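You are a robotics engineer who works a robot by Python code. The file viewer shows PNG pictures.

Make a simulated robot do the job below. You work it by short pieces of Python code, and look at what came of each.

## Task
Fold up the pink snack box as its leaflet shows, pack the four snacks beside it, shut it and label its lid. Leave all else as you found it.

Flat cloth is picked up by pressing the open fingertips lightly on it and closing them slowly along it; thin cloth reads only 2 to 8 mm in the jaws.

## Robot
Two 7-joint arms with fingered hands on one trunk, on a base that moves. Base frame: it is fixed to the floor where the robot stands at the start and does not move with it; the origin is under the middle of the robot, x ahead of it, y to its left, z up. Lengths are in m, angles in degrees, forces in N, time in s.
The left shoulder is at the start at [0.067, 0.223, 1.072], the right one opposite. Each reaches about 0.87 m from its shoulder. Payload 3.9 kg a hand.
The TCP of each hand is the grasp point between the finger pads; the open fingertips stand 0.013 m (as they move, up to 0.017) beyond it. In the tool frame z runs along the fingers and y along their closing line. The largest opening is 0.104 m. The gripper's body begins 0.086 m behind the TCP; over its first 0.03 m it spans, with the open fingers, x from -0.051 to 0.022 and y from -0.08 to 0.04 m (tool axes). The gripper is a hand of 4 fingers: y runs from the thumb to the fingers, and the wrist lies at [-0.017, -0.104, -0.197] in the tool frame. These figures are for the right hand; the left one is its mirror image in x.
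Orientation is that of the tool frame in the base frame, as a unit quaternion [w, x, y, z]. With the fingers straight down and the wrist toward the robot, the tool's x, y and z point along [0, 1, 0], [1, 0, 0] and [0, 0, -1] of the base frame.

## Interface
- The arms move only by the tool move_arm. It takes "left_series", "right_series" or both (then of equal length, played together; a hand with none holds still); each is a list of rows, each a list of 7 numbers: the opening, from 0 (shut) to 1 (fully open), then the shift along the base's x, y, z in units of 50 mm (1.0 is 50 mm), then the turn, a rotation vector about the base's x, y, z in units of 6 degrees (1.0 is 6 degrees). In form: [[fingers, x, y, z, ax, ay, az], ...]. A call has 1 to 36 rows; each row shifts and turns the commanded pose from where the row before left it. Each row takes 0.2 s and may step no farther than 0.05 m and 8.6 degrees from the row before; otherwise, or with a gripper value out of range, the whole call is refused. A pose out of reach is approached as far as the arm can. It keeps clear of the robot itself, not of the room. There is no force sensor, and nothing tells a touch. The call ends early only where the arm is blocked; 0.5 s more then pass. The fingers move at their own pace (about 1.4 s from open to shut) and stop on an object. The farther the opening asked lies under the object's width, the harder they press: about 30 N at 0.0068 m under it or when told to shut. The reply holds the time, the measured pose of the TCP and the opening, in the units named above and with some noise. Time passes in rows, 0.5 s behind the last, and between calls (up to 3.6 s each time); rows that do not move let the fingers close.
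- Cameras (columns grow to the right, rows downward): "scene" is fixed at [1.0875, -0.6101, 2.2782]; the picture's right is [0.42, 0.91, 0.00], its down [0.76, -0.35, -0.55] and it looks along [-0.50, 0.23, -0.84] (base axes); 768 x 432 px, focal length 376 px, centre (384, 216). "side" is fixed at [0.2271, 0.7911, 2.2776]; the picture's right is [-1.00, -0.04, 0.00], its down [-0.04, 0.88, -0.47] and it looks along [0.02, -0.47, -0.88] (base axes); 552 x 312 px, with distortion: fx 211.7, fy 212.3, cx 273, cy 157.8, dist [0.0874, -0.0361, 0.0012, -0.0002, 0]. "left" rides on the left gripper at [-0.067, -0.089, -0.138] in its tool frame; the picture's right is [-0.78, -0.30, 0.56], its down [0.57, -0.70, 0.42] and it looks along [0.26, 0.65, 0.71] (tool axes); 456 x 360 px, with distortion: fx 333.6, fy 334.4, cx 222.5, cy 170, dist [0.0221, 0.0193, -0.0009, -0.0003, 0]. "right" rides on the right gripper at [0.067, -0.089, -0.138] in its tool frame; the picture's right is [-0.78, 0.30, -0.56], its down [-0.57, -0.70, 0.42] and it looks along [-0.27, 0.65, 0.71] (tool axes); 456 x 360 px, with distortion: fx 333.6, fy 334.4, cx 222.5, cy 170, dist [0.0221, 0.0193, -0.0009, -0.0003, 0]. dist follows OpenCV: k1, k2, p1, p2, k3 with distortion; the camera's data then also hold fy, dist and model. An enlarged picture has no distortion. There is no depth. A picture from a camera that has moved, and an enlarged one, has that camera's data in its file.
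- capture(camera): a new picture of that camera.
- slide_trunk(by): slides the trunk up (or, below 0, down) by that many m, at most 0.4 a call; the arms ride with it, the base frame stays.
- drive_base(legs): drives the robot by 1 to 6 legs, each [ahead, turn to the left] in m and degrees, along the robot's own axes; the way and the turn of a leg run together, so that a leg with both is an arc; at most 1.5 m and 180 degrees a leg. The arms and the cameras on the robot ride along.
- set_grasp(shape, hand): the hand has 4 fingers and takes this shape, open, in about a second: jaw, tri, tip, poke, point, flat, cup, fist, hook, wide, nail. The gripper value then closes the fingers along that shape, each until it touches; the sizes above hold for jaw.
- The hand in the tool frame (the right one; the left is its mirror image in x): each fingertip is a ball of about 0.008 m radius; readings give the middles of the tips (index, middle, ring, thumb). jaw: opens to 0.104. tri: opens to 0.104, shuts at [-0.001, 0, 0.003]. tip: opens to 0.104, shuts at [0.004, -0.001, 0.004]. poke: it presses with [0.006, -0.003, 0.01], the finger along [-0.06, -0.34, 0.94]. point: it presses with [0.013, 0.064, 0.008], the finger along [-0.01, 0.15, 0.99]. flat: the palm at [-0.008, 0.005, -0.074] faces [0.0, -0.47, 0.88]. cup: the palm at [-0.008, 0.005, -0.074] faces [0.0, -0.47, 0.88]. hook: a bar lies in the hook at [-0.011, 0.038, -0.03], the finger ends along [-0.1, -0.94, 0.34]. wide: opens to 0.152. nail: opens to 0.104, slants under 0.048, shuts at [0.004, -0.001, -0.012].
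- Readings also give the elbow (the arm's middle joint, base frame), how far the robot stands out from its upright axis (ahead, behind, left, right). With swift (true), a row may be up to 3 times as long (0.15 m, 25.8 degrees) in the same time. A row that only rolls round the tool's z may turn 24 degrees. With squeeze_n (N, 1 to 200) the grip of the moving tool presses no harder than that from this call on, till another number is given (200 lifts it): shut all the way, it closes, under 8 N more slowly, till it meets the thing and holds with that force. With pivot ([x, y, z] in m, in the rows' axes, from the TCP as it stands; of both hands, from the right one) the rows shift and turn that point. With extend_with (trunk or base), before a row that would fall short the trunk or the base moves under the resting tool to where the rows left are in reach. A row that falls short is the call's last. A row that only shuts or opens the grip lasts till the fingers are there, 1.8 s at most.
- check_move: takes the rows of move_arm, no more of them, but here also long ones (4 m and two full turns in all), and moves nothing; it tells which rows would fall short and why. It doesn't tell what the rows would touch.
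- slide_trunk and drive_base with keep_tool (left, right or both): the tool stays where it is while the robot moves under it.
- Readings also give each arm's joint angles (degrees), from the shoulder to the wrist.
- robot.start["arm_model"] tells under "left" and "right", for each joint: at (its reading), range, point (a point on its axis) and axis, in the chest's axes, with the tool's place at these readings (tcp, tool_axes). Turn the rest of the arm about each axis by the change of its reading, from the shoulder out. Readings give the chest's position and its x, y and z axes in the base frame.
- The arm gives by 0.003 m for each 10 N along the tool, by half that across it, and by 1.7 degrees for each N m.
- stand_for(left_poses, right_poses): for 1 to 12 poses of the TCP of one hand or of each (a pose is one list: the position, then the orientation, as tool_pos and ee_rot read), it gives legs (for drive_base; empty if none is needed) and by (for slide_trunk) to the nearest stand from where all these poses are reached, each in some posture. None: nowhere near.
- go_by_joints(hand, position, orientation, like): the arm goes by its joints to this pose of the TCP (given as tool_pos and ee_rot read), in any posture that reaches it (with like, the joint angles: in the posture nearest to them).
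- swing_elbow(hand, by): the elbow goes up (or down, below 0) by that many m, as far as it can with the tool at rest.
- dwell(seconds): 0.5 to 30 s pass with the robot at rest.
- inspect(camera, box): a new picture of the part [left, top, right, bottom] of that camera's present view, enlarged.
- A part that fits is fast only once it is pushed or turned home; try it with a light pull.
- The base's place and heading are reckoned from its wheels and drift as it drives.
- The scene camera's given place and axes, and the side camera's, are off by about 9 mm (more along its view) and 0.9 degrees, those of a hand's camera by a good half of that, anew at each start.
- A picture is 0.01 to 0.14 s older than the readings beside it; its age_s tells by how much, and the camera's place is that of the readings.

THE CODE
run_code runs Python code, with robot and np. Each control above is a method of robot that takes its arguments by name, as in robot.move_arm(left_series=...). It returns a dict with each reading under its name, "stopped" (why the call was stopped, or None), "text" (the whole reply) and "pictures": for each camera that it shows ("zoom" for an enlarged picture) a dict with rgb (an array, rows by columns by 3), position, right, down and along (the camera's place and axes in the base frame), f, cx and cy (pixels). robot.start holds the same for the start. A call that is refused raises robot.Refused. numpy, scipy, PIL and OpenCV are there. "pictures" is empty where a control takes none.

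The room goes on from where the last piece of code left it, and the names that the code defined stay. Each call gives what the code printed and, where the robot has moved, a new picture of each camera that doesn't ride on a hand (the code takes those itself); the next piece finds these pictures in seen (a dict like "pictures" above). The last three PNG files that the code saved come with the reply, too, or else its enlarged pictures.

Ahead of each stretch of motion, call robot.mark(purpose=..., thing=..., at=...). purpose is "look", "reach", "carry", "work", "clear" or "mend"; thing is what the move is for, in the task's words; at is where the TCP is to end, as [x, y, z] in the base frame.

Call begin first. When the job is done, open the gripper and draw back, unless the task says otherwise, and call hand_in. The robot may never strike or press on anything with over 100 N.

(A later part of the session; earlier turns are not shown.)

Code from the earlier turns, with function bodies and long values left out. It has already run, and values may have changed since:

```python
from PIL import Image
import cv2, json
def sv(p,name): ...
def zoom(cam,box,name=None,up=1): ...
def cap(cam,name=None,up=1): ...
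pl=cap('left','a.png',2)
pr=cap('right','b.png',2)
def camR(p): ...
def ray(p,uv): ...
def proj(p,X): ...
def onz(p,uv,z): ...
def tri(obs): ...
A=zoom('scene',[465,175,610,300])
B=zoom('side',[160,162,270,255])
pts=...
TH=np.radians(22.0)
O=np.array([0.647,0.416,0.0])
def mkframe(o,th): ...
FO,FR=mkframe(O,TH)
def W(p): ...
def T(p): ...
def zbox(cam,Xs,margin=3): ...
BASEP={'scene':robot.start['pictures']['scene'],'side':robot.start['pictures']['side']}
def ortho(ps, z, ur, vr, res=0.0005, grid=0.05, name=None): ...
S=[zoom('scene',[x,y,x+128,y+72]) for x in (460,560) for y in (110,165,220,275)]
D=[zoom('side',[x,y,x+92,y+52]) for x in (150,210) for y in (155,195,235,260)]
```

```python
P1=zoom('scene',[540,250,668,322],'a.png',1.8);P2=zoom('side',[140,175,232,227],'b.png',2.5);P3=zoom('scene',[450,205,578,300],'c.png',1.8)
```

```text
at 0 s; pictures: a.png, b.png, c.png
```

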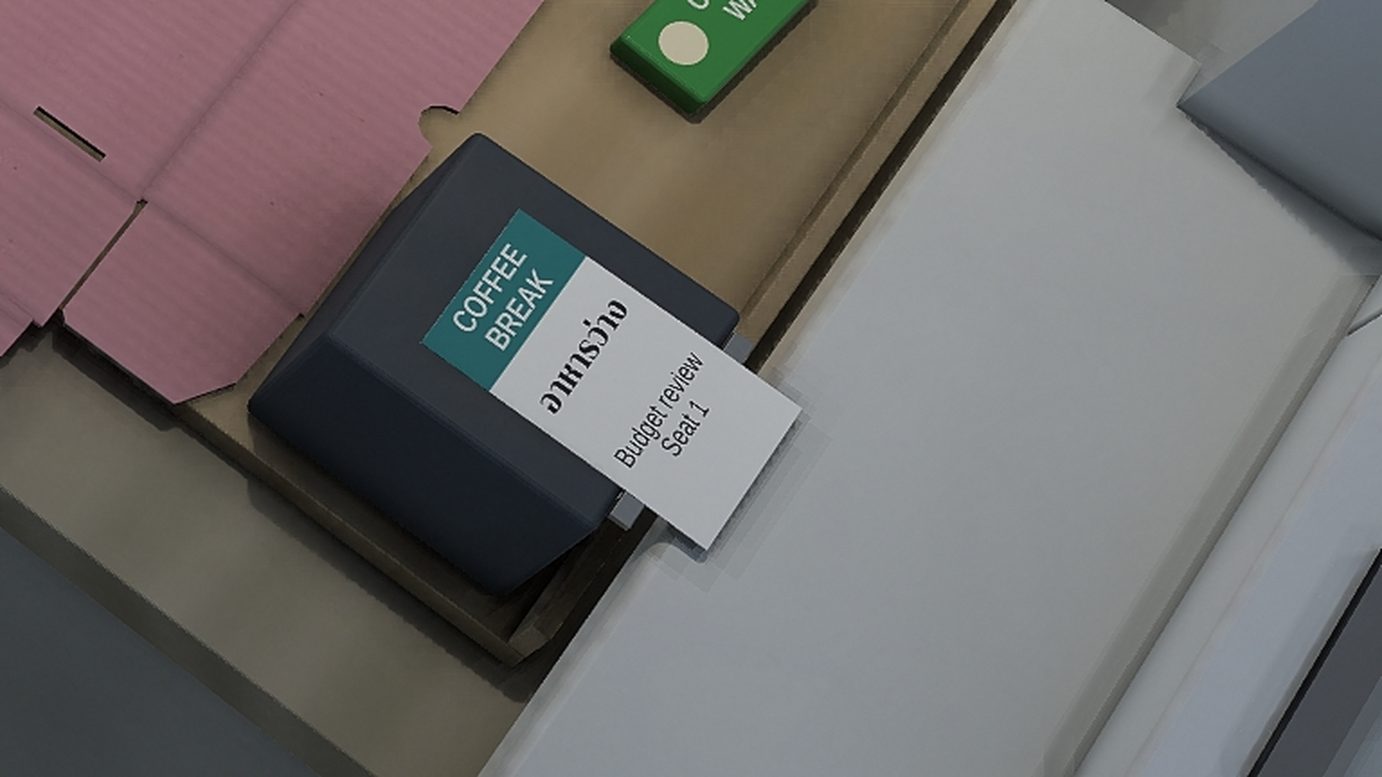

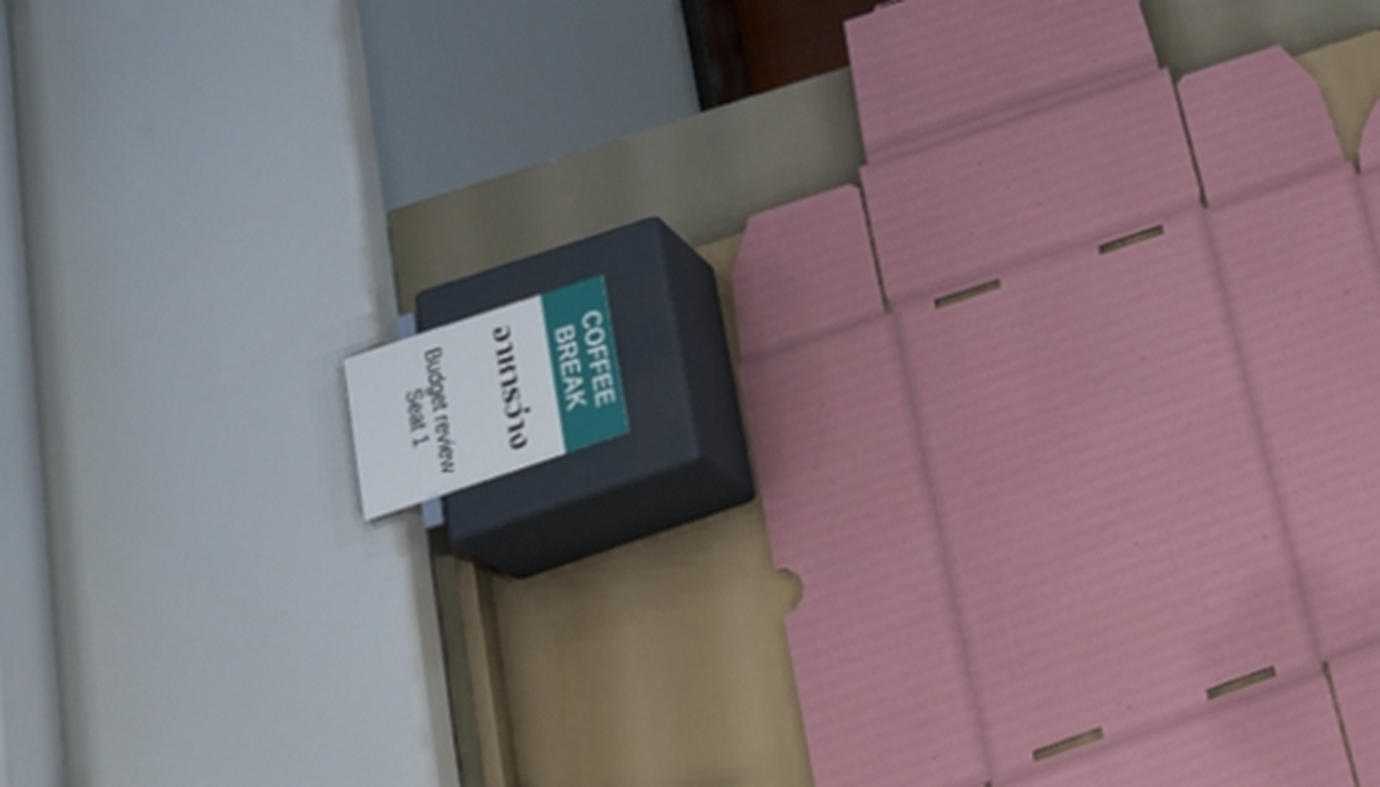

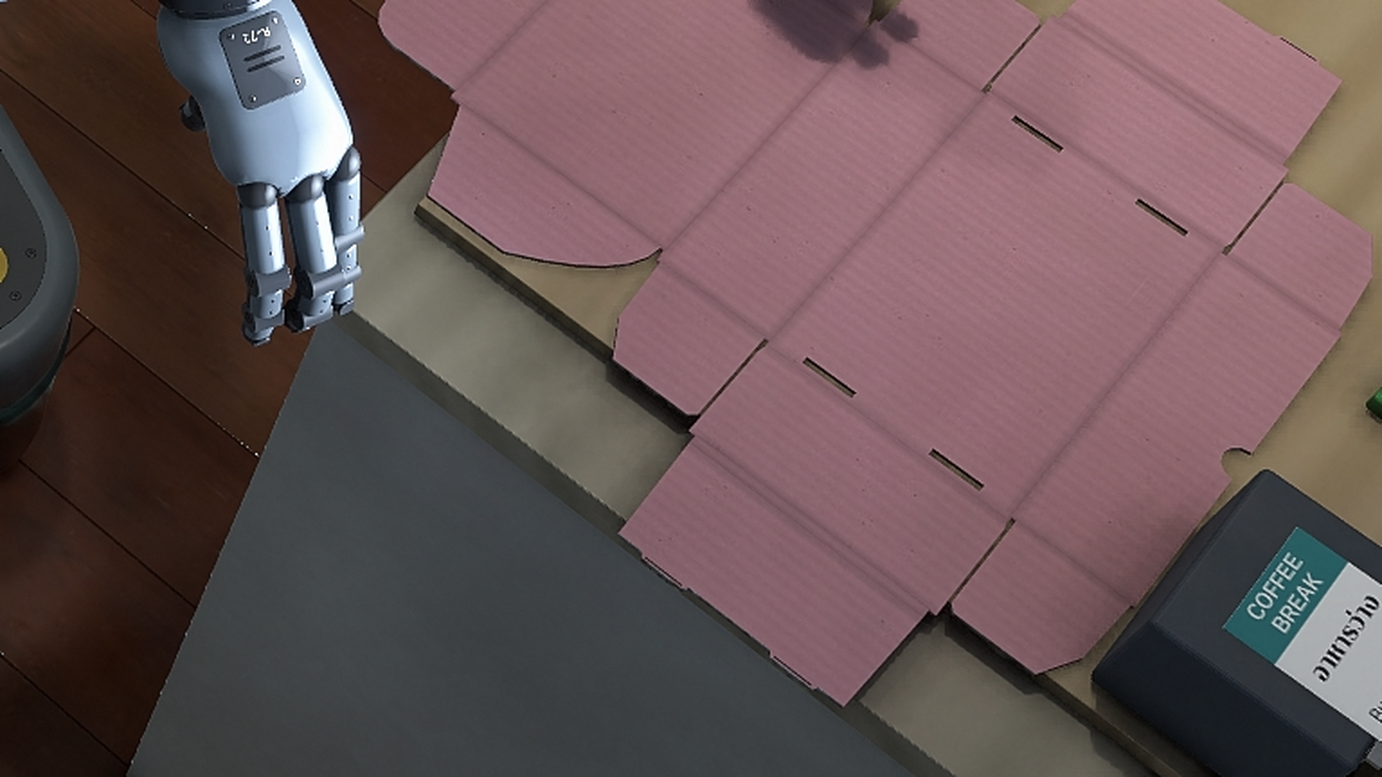

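```python
def tt(name,*o):
    X,e=tri([(p,np.array(uv)/s) for p,uv,s in o]);print(name,T(X),e);return X
tt('label near-left',(P1,(520,209),1.8),(P2,(629,432),2.5))
tt('label near-right',(P1,(422,343),1.8),(P2,(603,275),2.5))
tt('label far-left',(P1,(802,411),1.8),(P2,(365,520),2.5))
tt('label far-right',(P1,(706,550),1.8),(P2,(344,359),2.5))
tt('printer top near-left',(P1,(479,134),1.8),(P2,(699,460),2.5))
tt('printer top near-right',(P1,(327,336),1.8),(P2,(655,218),2.5))
tt('slot',(P1,(70,133),1.8),(P2,(967,293),2.5))
# via ortho pictures
def op(px,py,z=0.813): return W([0.36-py*0.0006,0.42-px*0.0006,z])
def t2(name,a,b):
    o=[]
    for cam,q in (('scene',a),('side',b)):
        p=BASEP[cam];o.append((p,proj(p,op(*q))[0]))
    X,e=tri(o);print(name,T(X),e)
t2('sill corner',(312,115),(398,103))
t2('wafer top',(411,226),(405,216))
t2('wafer top',(402,288),(400,283))
t2('board corner',(984,1043),(992,1032))
t2('cab corner',(1117,1074),(1106,1064))
t2('stand base',(134,260),(109,259))
t2('blank corner',(1143,497),(1145,478))
t2('blank corner',(261,711),(254,712))
C1=zoom('scene',[560,110,700,200]);C2=zoom('side',[170,240,280,312])
tt('leaflet top far',(C1,(1030,616),1.8),(C2,(58,197),1))
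tt('leaflet top near',(C1,(238,170),1.8),(C2,(431,58),1))
for n,uv,z in (('yellow',(515,292),0.835),('soy',(730,410),0.85),('orange',(1010,655),0.83),('board far corner',(305,121),0.811),('cab far corner',(335,57),0.796),('cab far corner2',(1217,532),0.796)):
    print(n,T(onz(C1,np.array(uv)/1.8,z)))
Q1=zoom('side',[230,130,380,240],'a.png',2.5);Q2=zoom('scene',[330,150,560,380],'b.png',1.8);Q3=zoom('side',[240,160,552,312],'c.png',2.5)
```

```text
label near-left [ 0.1778 -0.0667  0.8813] [0.0038, 0.0038]
label near-right [ 0.1774 -0.1426  0.8824] [0.0043, 0.0043]
label far-left [ 0.2924 -0.0673  0.877 ] [0.0046, 0.0046]
label far-right [ 0.2914 -0.1431  0.8791] [0.0056, 0.0056]
printer top near-left [ 0.152  -0.0454  0.8775] [0.0036, 0.0036]
printer top near-right [ 0.1512 -0.1628  0.8807] [0.0048, 0.0048]
slot [ 0.0389 -0.1086  0.8137] [0.0037, 0.0037]
sill corner [0.2822 0.1912 0.8579] [0.0007, 0.0007]
wafer top [0.2277 0.1763 0.8112] [0.0031, 0.0031]
wafer top [0.1887 0.1797 0.8126] [0.0015, 0.0015]
board corner [-0.2619 -0.1734  0.8181] [0.0028, 0.0028]
cab corner [-0.2819 -0.2469  0.8081] [0.0035, 0.0035]
stand base [0.2071 0.3531 0.8001] [0.0015, 0.0015]
blank corner [ 0.0671 -0.2661  0.8158] [0.0055, 0.0055]
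blank corner [-0.0668  0.267   0.8092] [0.0001, 0.0001]
leaflet top far [0.2098 0.3952 1.0617] [0.0007, 0.0007]
leaflet top near [-0.2108  0.3993  1.0711] [0.0047, 0.0047]
yellow [[-0.0786  0.7163  0.835 ]]
soy [[0.0563 0.6936 0.85  ]]
orange [[0.2486 0.6476 0.83  ]]
board far corner [[-0.2459  0.7975  0.811 ]]
cab far corner [[-0.2628  0.8866  0.796 ]]
cab far corner2 [[0.3072 0.8659 0.796 ]]
at 0 s; pictures: a.png, b.png, c.png
```

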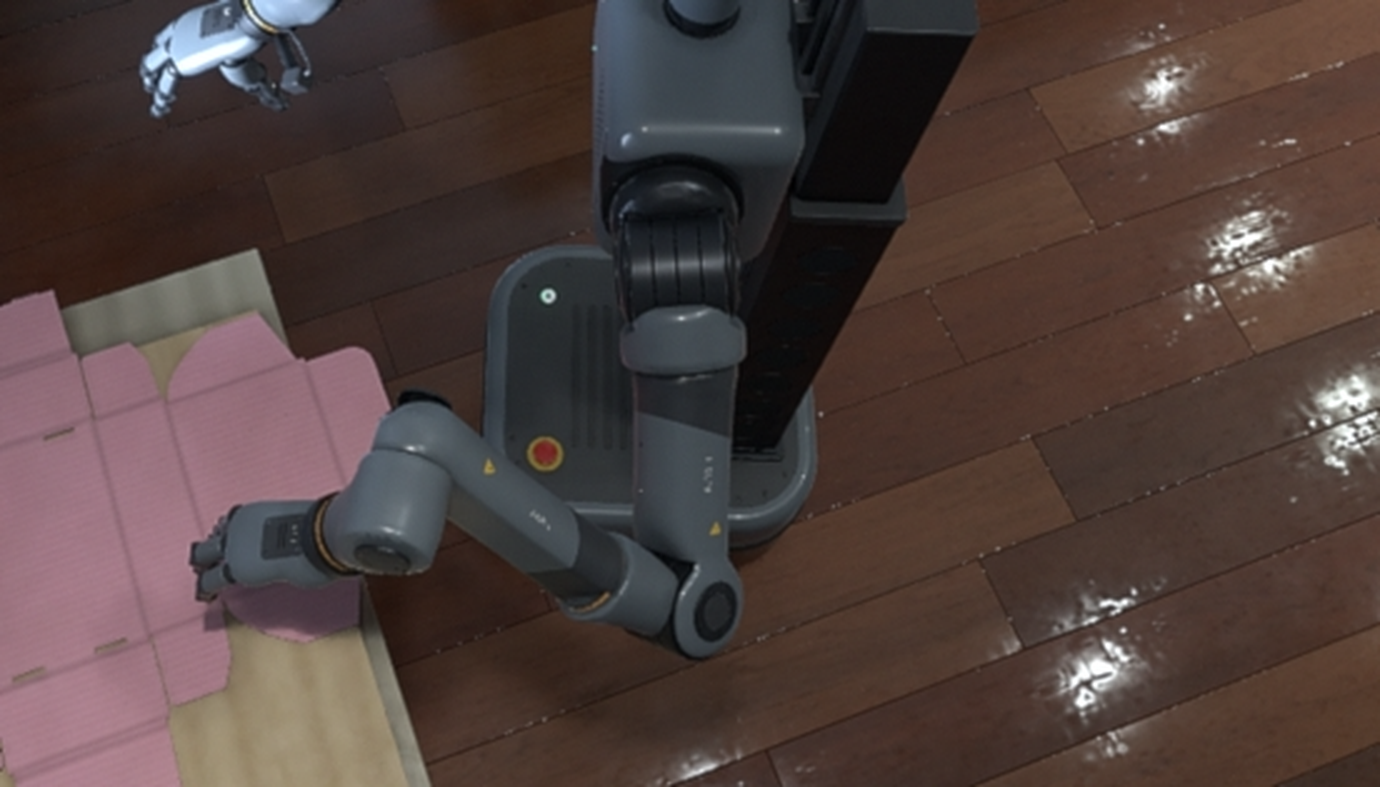

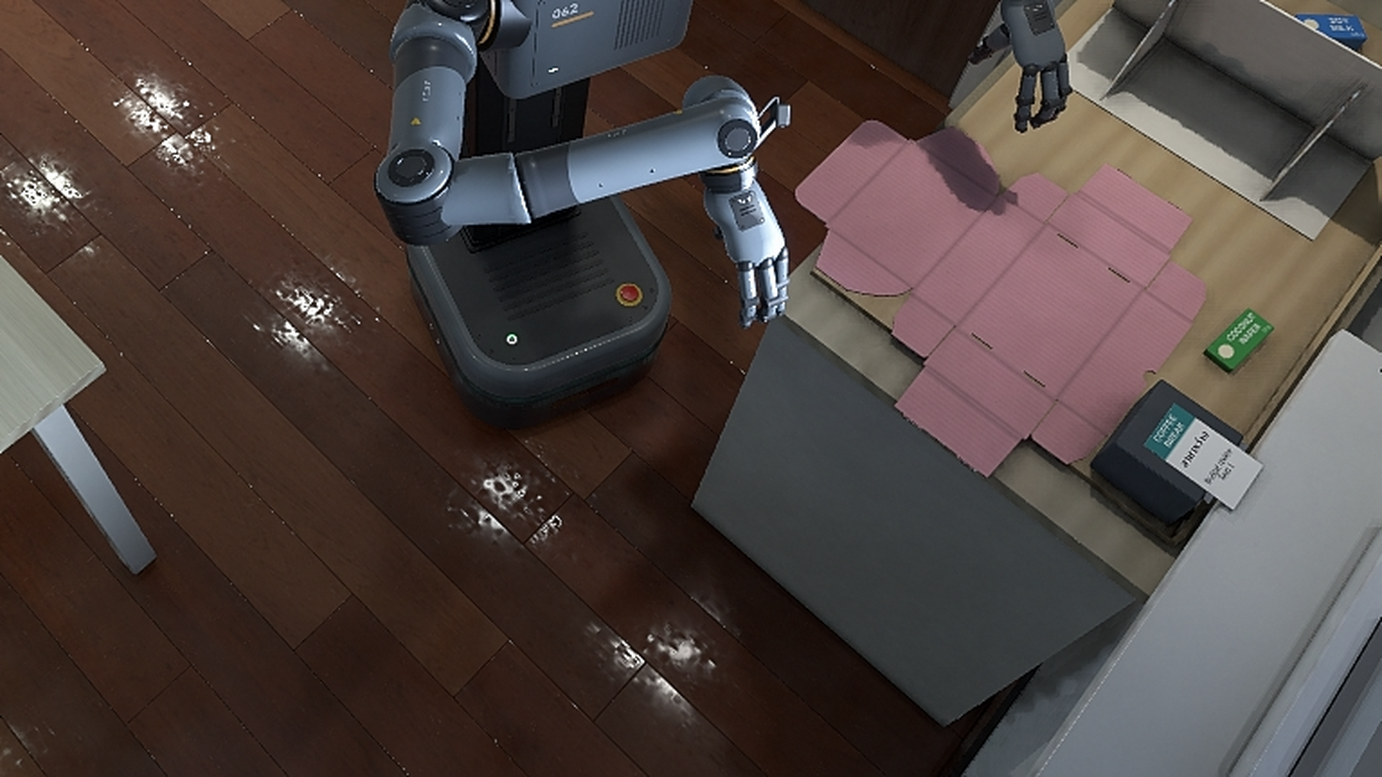

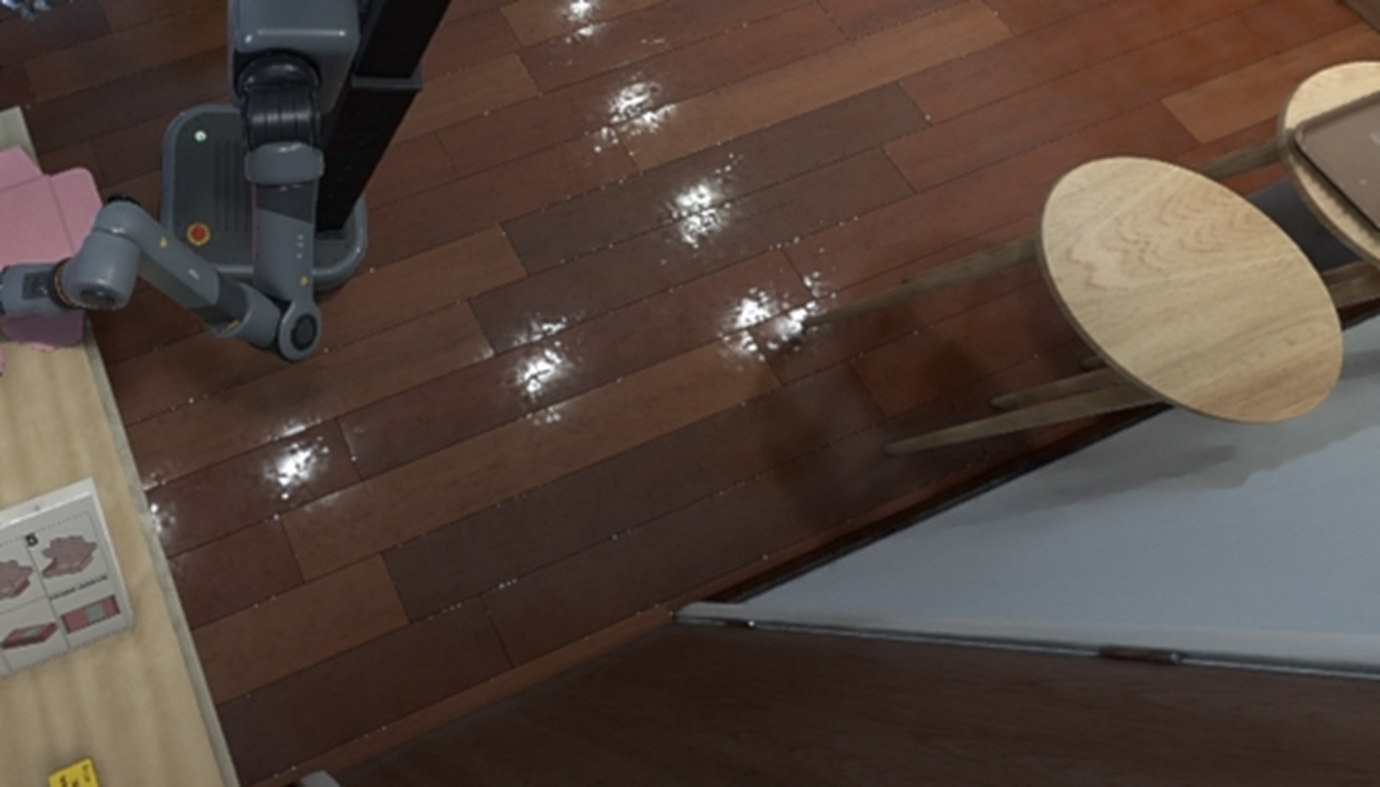

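```python
from scipy.spatial.transform import Rotation as Rot, Slerp
from scipy.optimize import least_squares
AM=robot.start['arm_model']
def q2R(q): return Rot.from_quat([q[1],q[2],q[3],q[0]]).as_matrix()
def R2q(R):
    q=Rot.from_matrix(R).as_quat(); return [float(q[3]),float(q[0]),float(q[1]),float(q[2])]
def rv(v): return Rot.from_rotvec(v).as_matrix()
def rod(a,t):
    K=np.array([[0,-a[2],a[1]],[a[2],0,-a[0]],[-a[1],a[0],0]]);return np.eye(3)+np.sin(t)*K+(1-np.cos(t))*K@K
def fk(h,q):
    m=AM[h];R=np.eye(3);t=np.zeros(3);P=[];Ax=[]
    for i in range(7):
        a=np.array(m['axis'][i]);a=a/np.linalg.norm(a);p=np.array(m['point'][i])
        P.append(R@p+t);Ax.append(R@a)
        Ri=rod(a,np.radians(q[i]-m['at'][i]));t=R@(p-Ri@p)+t;R=R@Ri
    return R@np.array(m['tcp'])+t,R@np.array(m['tool_axes']).T,np.array(P),np.array(Ax)
for h in ('left','right'):
    p,R,P,Ax=fk(h,AM[h]['at']);print(h,(P-p)@R,Ax@R)
r=robot.check_move(right_series=[[1,-1,0,0,0,0,0],[1,0,0,2,0,0,5]]);print(r)
r=robot.check_move(right_series=[[1,12,0,0,0,0,0]]);print(r)
Z1=zoom('scene',[430,170,500,255],'a.png',1.8);Z2=zoom('side',[220,105,290,155],'b.png',2.5);Z3=zoom('scene',[510,110,580,195],'c.png',1.8)
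```

```text
left [[-0.3051 -0.3264 -0.1007]
 [-0.2357 -0.3297 -0.101 ]
 [-0.1676 -0.341  -0.0484]
 [ 0.0052 -0.3447  0.0612]
 [ 0.0077 -0.2623 -0.0162]
 [ 0.0168 -0.1045 -0.1966]
 [ 0.0168 -0.0714 -0.1526]] [[-0.9553 -0.      0.2955]
 [ 0.0469  0.9873  0.1516]
 [-0.7845  0.1304 -0.6062]
 [-0.4048  0.6329  0.66  ]
 [ 0.2194 -0.6334  0.7421]
 [-0.9745 -0.1793  0.1351]
 [-0.     -0.6018 -0.7986]]
right [[-0.1568 -0.4351 -0.1054]
 [-0.2208 -0.4147 -0.123 ]
 [-0.2678 -0.3421 -0.1301]
 [-0.3529 -0.1576 -0.1539]
 [-0.2562 -0.1062 -0.1821]
 [-0.0168 -0.1045 -0.1965]
 [-0.0168 -0.0714 -0.1526]] [[-0.9554 -0.     -0.2954]
 [-0.294  -0.0985  0.9507]
 [-0.5416  0.8368 -0.0808]
 [-0.172  -0.2043 -0.9637]
 [ 0.9538  0.2102 -0.2148]
 [ 0.2974 -0.7625  0.5746]
 [-0.0001  0.6018  0.7986]]
{'stopped': None, 'text': 'every row is in reach\nright fingertips at the last pose, as now bent (base frame): [[0.5, 0.043, 1.064], [0.513, 0.024, 1.063], [0.524, 0.002, 1.067], [0.403, -0.027, 1.066]]', 'every row is in reach': '', 'right fingertips at the last pose, as now bent (base frame)': [[0.5, 0.043, 1.064], [0.513, 0.024, 1.063], [0.524, 0.002, 1.067], [0.403, -0.027, 1.066]], 'pictures': {}}
{'stopped': None, 'text': 'right hand would fall short: row 1 (row 1: joint 4 at its end (1 is at the shoulder); short by 0.315 m and 0.0 degrees; no clear posture reaches the last pose from here; it does with the base 0.45 m ahead and 0.0 to the left; with extend_with the robot looks for a place from which the rows are in reach)\nright fingertips at the last pose, as now bent (base frame): [[1.164, 0.015, 0.964], [1.165, -0.008, 0.963], [1.164, -0.032, 0.967], [1.045, 0.003, 0.966]]', 'right hand would fall short': 'row 1 (row 1: joint 4 at its end (1 is at the shoulder); short by 0.315 m and 0.0 degrees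; no clear posture reaches the last pose from here; it does with the base 0.45 m ahead and 0.0 to the left; with extend_with the robot looks for a place from which the rows are in reach)', 'right fingertips at the last pose, as now bent (base frame)': [[1.164, 0.015, 0.964], [1.165, -0.008, 0.963], [1.164, -0.032, 0.967], [1.045, 0.003, 0.966]], 'pictures': {}}
at 0 s; pictures: scene, side, a.png, b.png, c.png
```

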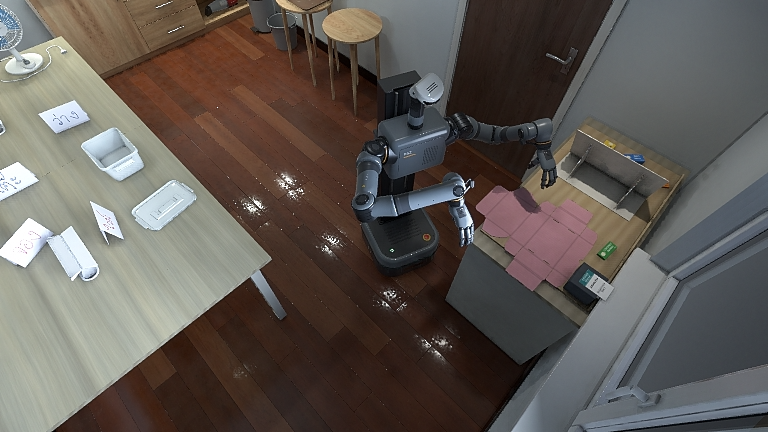

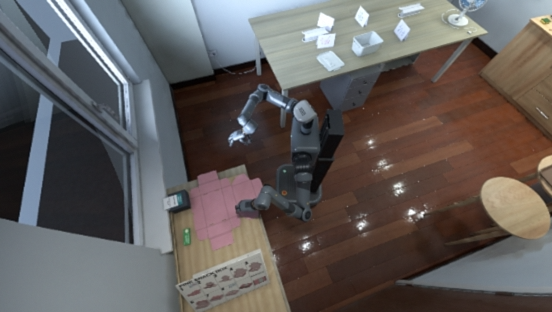

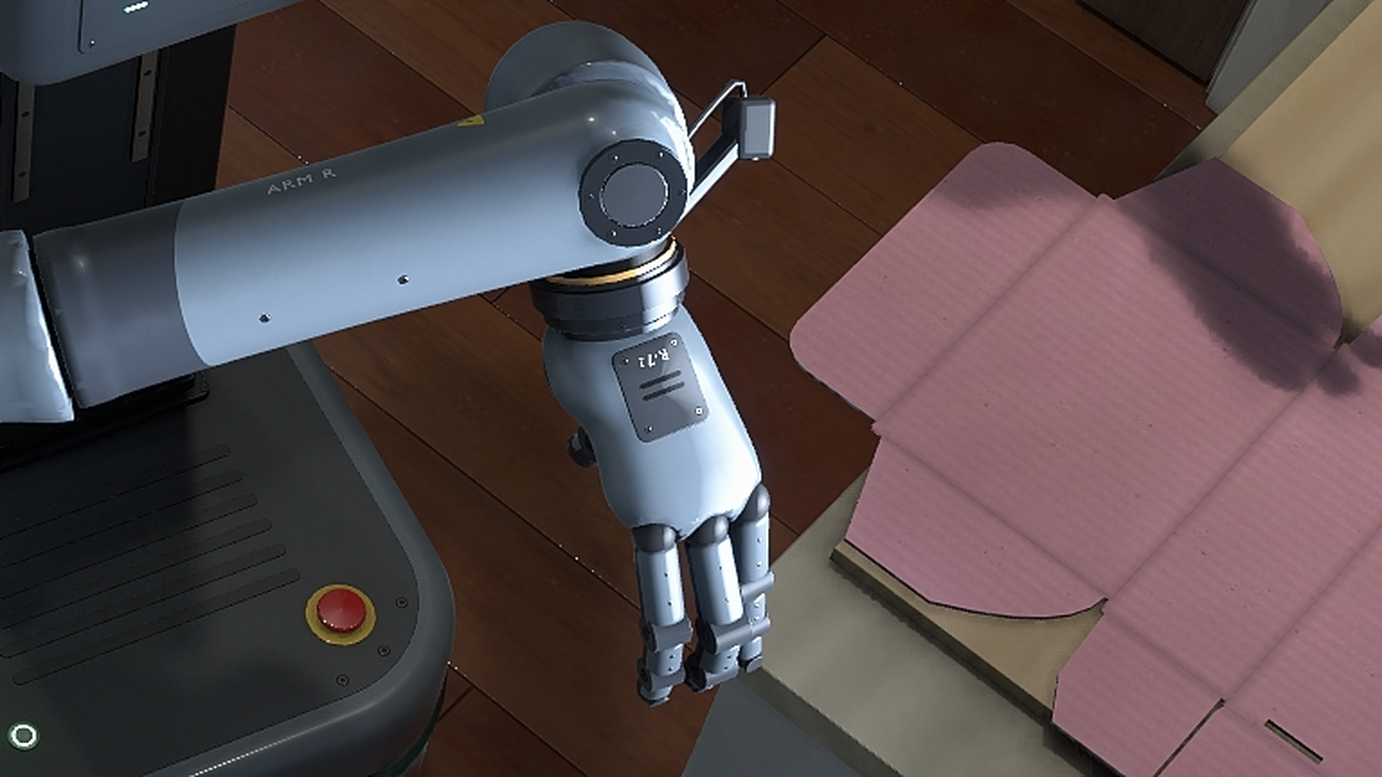

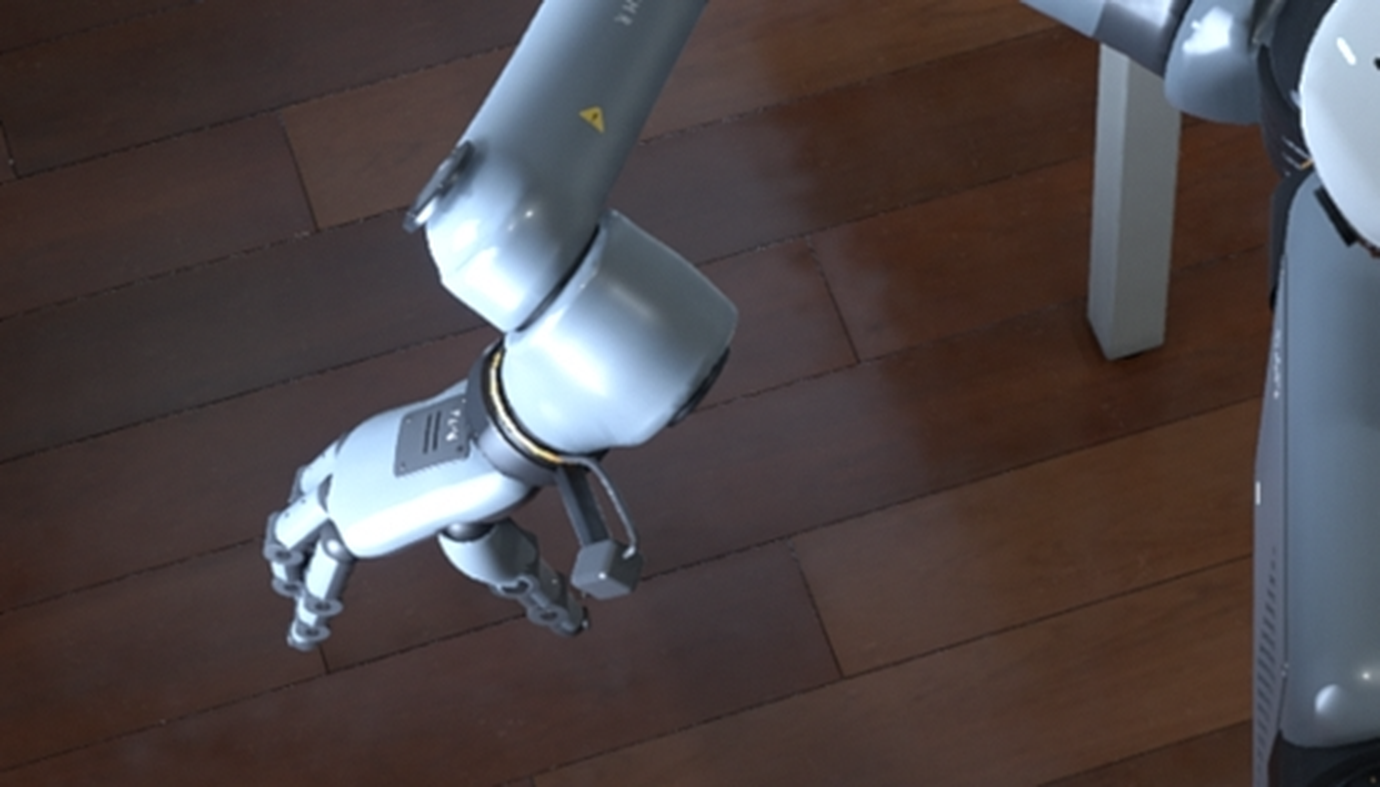

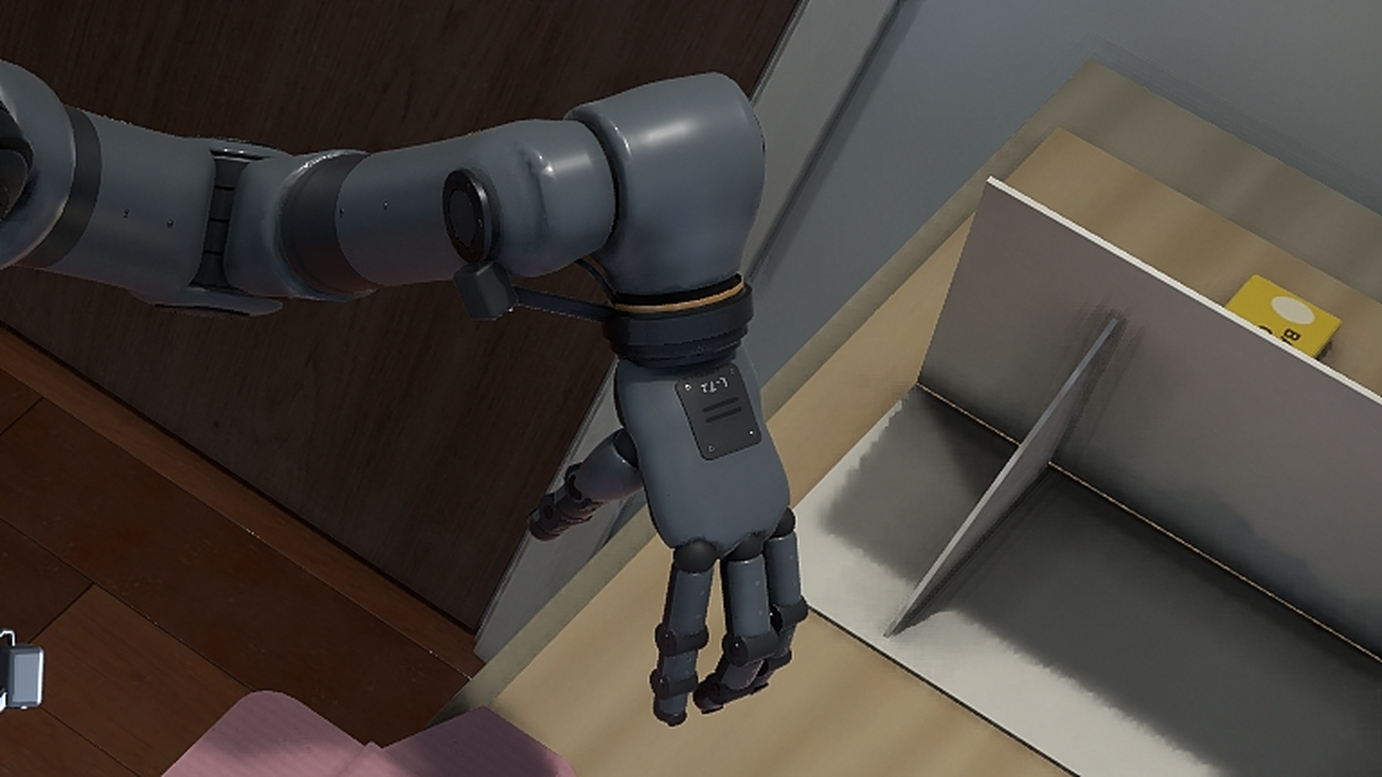

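```python
def pinkness(im):
    im=im.astype(np.float32)+1; return (im[...,0]+im[...,2])/(2*im[...,1])
def patch(p,c,half=0.025,res=0.0002):
    g=np.arange(-half,half,res);U,V=np.meshgrid(c[0]-g,c[1]-g,indexing='ij')
    uv=proj(p,W(np.c_[U.ravel(),V.ravel(),np.full(U.size,c[2])])).reshape(U.shape+(2,)).astype(np.float32)
    return cv2.remap(p['rgb'],uv[...,0],uv[...,1],cv2.INTER_CUBIC),U,V
def inpic(p,X,m=12):
    uv=proj(p,X)[0];H,Wd=p['rgb'].shape[:2];return m<uv[0]<Wd-m and m<uv[1]<H-m and (X-p['position'])@np.array(p['along'])>0
feat={'s1':(0.039,-0.110),'s2':(-0.040,-0.110),'s3':(0.039,0.110),'s4':(-0.040,0.110),'c1':(0.068,-0.266),'c2':(-0.071,-0.266),'c3':(0.068,0.264),'c4':(-0.068,0.265),'e1':(-0.152,-0.104),'e2':(-0.29,-0.104)}
tiles=[];INFO=[]
for cam,ps in (('scene',S),('side',D),('left',[pl]),('right',[pr])):
    row=[]
    for k,c in feat.items():
        X=W([c[0],c[1],0.813]);g=[p for p in ps if inpic(p,X,30 if cam in('scene','side') else 5)]
        if g:
            im,U,V=patch(g[0],(c[0],c[1],0.813),0.02,0.0002);im=im.copy()
            for i in range(0,200,25):
                im[i,::4]=(0,255,255);im[::4,i]=(0,255,255)
            INFO.append((cam,k,g[0],c))
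        else: im=np.zeros((200,200,3),np.uint8)
        row.append(im)
    tiles.append(np.hstack(row[:8]))
Image.fromarray(np.vstack(tiles)).save('a.png')
```

```text
at 0 s; pictures: a.png
```

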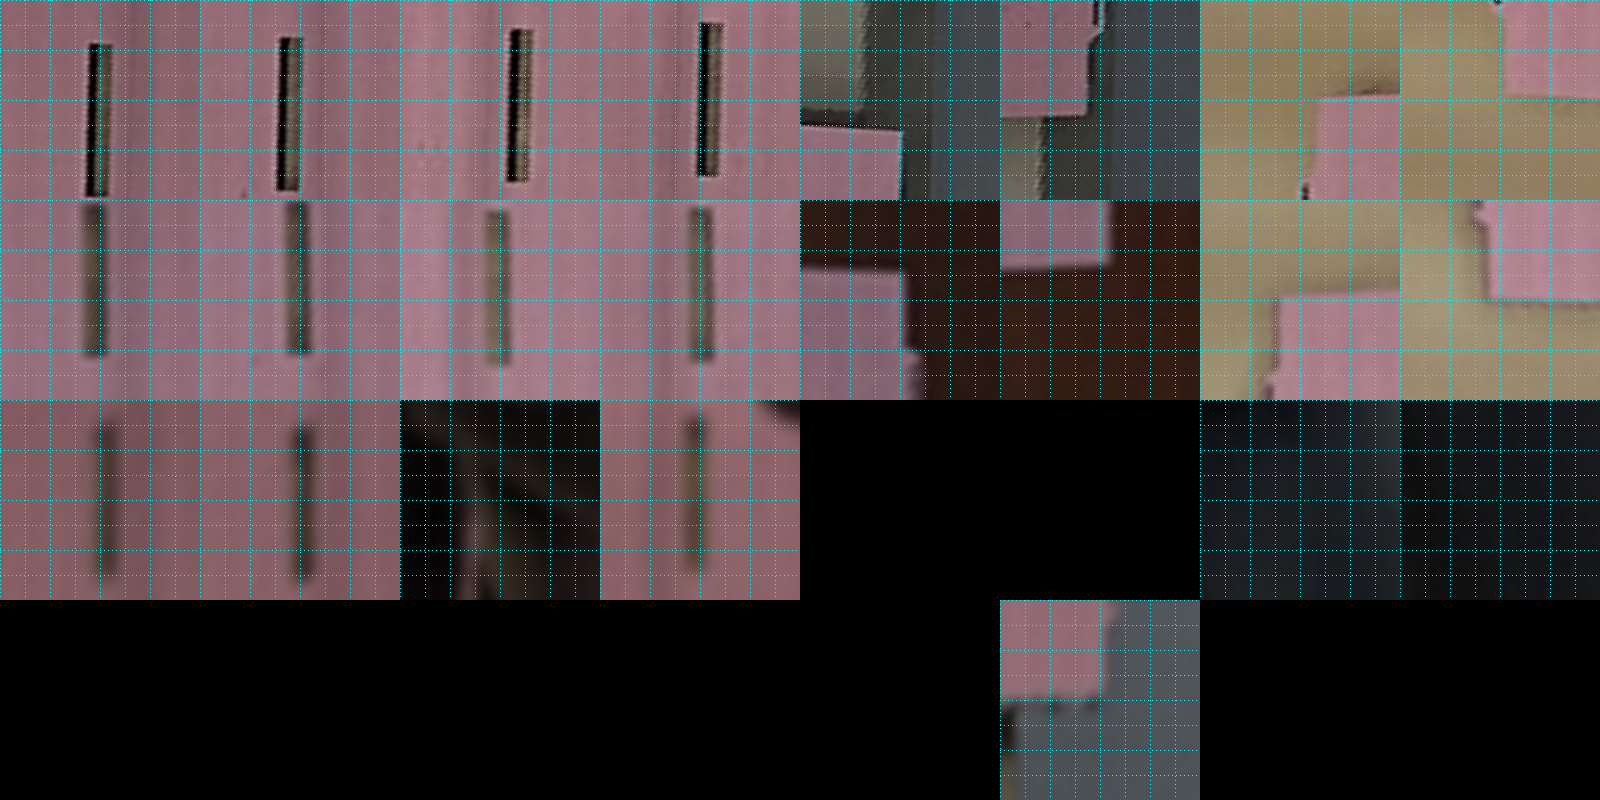

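```python
picks={('scene','s1'):(99,120),('scene','s2'):(89,114),('scene','s3'):(120,105),('scene','s4'):(109,99),('scene','c1'):(103,131),('scene','c2'):(87,115),('scene','c3'):(119,99),('scene','c4'):(104,96),
('side','s1'):(95,80),('side','s2'):(98,77),('side','s3'):(98,88),('side','s4'):(101,84),('side','c1'):(106,73),('side','c2'):(109,65),('side','c3'):(81,96),('side','c4'):(89,99),
('left','s1'):(105,100),('left','s2'):(103,105),('left','s4'):(96,95),('right','c2'):(102,98)}
OBS=[] # cam,pic,uv,pointname,sigma(m)
for cam,k,p,c in INFO:
    if (cam,k) in picks:
        x,y=picks[(cam,k)];X=W([c[0]+0.02-y*0.0002,c[1]+0.02-x*0.0002,0.813])
        OBS.append((cam,p,proj(p,X)[0],k,0.0004 if cam in('scene','side') else 0.0006))
for k,a,b in (('l1',(520,209),(629,432)),('l2',(422,343),(603,275)),('l3',(802,411),(365,520)),('l4',(706,550),(344,359))):
    OBS+= [('scene',P1,np.array(a)/1.8-0.22,k,0.0006),('side',P2,np.array(b)/2.5-0.3,k,0.0006)]
OBS+=[('scene',C1,np.array((1030,616))/1.8,'f1',0.002),('side',C2,np.array((58,197)),'f1',0.002),('scene',C1,np.array((238,170))/1.8,'f2',0.002),('side',C2,np.array((431,58)),'f2',0.002)]
st=robot.start
def tips(st,h): return np.array(st[h+'_tool_pos'])+np.array(st[h+'_fingertips'])@q2R(st[h+'_ee_rot']).T
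KN={'ri':tips(st,'right')[0],'rm':tips(st,'right')[1],'rr':tips(st,'right')[2],'rt':tips(st,'right')[3],'li':tips(st,'left')[0],'lm':tips(st,'left')[1],'lt':tips(st,'left')[3]}
OBS+=[('scene',Z1,np.array((753,655))/1.8,'ri',0.002),('scene',Z1,np.array((701,677))/1.8,'rm',0.002),('scene',Z1,np.array((654,690))/1.8,'rr',0.002),('side',Z2,np.array((302,636))/2.5,'ri',0.002),('side',Z2,np.array((572,620))/2.5,'rt',0.002),
('scene',Z3,np.array((669,708))/1.8,'li',0.002),('scene',Z3,np.array((710,697))/1.8,'lm',0.002),('scene',Z3,np.array((545,524))/1.8,'lt',0.002),
('left',pl,np.array((437,300))/2,'li',0.001),('left',pl,np.array((380,339))/2,'lm',0.001),('right',pr,np.array((479,313))/2,'ri',0.001),('right',pr,np.array((533,353))/2,'rm',0.001)]
CAL={c:np.zeros(6) for c in ('scene','side','left','right')}
def fix(p,cam,d=None):
    d=CAL[cam] if d is None else d
    q=dict(p);R=camR(p);q['position']=p['position']+d[:3]@R;R2=rv(d[3:])@R
    q['right'],q['down'],q['along']=R2;q['cam']=cam;return q
def rayerr(p,uv,X):
    v=ray(p,uv)[0];d=X-p['position'];e=d-v*(d@v);R=camR(p);return e
def bundle0():
    names=sorted({o[3] for o in OBS if o[3] not in KN})
    X0=[tri([(o[1],o[2]) for o in OBS if o[3]==n])[0] for n in names]
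    cams=list(CAL)
    def res(x):
        d=x[:24].reshape(4,6);P=dict(zip(names,x[25:].reshape(-1,3)));P.update(KN);r=[]
        for i,c in enumerate(cams):
            s=1 if i<2 else 0.6
            r+=list(d[i,:3]/(np.array([0.006,0.006,0.012])*s))+list(d[i,3:]/(np.radians(0.55)*s))
        for cam,p,uv,n,sg in OBS: r+=list(rayerr(fix(p,cam,d[cams.index(cam)]),uv,P[n])/sg)
        for n in names:
            if n[0] in 'sc': r.append((P[n][2]-x[24])/(0.0002 if n[0]=='s' else 0.001))
        return np.array(r)
    s=least_squares(res,np.r_[np.zeros(24),0.813,np.ravel(X0)],x_scale=0.01)
    cov=np.linalg.inv(s.jac.T@s.jac)
    for i,c in enumerate(cams): CAL[c]=s.x[6*i:6*i+6];print(c,CAL[c][:3],np.degrees(CAL[c][3:]))
    print('z0',s.x[24],np.sqrt(cov[24,24]),'cost',s.cost,len(s.fun))
    P=dict(zip(names,s.x[25:].reshape(-1,3)))
    for n in names: print(n,T(P[n]))
    return P
PT=bundle0()
Rr=q2R(st['right_ee_rot']);pr0=np.array(st['right_tool_pos'])
for n,a,b in (('iMCP',(763,497),(340,548)),('iPIP',(760,588),(322,603)),('iDIP',(757,626),(310,631)),('cam',(757,128),(607,568)),('tMCP',(582,447),(520,585)),('tIP',(582,447),(550,612))):
    X,e=tri([(fix(Z1,'scene'),np.array(a)/1.8),(fix(Z2,'side'),np.array(b)/2.5)]);print(n,(X-pr0)@Rr,e)
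def onplane(p,uv,o,n):
    v=ray(p,uv);t=((o-p['position'])@n)/(v@n);return p['position']+v*t[:,None]
for n,b in (('tCMC',(457,530)),('tMCP',(520,585)),('tIP',(550,612)),('tt',(572,620)),('tbulge',(470,565))):
    print(n,(onplane(fix(Z2,'side'),np.array(b)/2.5,pr0,Rr[:,0])-pr0)@Rr)
```

```text
scene [-0.0041  0.0033 -0.0066] [ 0.2802 -0.1569  1.1829]
side [-0.0042 -0.0001  0.0003] [ 0.165  -0.2751 -0.0889]
left [-0.0037  0.0011  0.0053] [0.0883 0.0721 0.2922]
right [-0.0034 -0.0035 -0.0013] [-0.2614  0.0653 -0.1929]
z0 0.815552343568974 0.0013483741483807322 cost 11.21022226082446 164
c1 [ 0.0696 -0.2609  0.8155]
c2 [-0.067  -0.261   0.8155]
c3 [0.0676 0.2714 0.8153]
c4 [-0.0687  0.2713  0.8156]
f1 [0.2039 0.3981 1.0765]
f2 [-0.2143  0.4021  1.0756]
l1 [ 0.1778 -0.0606  0.8875]
l2 [ 0.178  -0.1364  0.8874]
l3 [ 0.2917 -0.0607  0.8855]
l4 [ 0.2914 -0.1363  0.8864]
s1 [ 0.0401 -0.1035  0.8156]
s2 [-0.0381 -0.1037  0.8156]
s3 [0.0396 0.1147 0.8155]
s4 [-0.0385  0.1145  0.8156]
iMCP [ 0.0175  0.0279 -0.0802] [0.0008, 0.0008]
iPIP [ 0.0168  0.0448 -0.0318] [0.0017, 0.0017]
iDIP [ 0.0174  0.0527 -0.0094] [0.0003, 0.0003]
cam [ 0.0712 -0.0992 -0.1573] [0.0018, 0.0018]
tMCP [-0.009  -0.0471 -0.0199] [0.0069, 0.0069]
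tIP [-0.0029 -0.0572 -0.0045] [0.0042, 0.0042]
tCMC [[-0.     -0.0204 -0.0714]]
tMCP [[-0.     -0.0429 -0.0275]]
tIP [[-0.     -0.054  -0.0051]]
tt [[-0.     -0.0633  0.0012]]
tbulge [[-0.     -0.0224 -0.0429]]
at 0 s; pictures: none, as the robot has not moved
```

```python
FO=W([0.0008,0.0055,0]);TH=np.radians(22.0+0.05);FO,FR=mkframe(FO,TH);Z0=0.8155
Sf=[fix(p,'scene') for p in S];Df=[fix(p,'side') for p in D]
ortho(Sf,Z0,(-0.16,0.17),(-0.29,0.03),0.00025,grid=0.02,name='a.png');ortho(Sf,Z0,(-0.37,-0.07),(-0.27,0.03),0.00025,grid=0.02,name='b.png');ortho(Df,Z0,(-0.30,0.33),(-0.29,0.42),0.0005,grid=0.05,name='c.png');
```

```text
at 0 s; pictures: a.png, b.png, c.png
```

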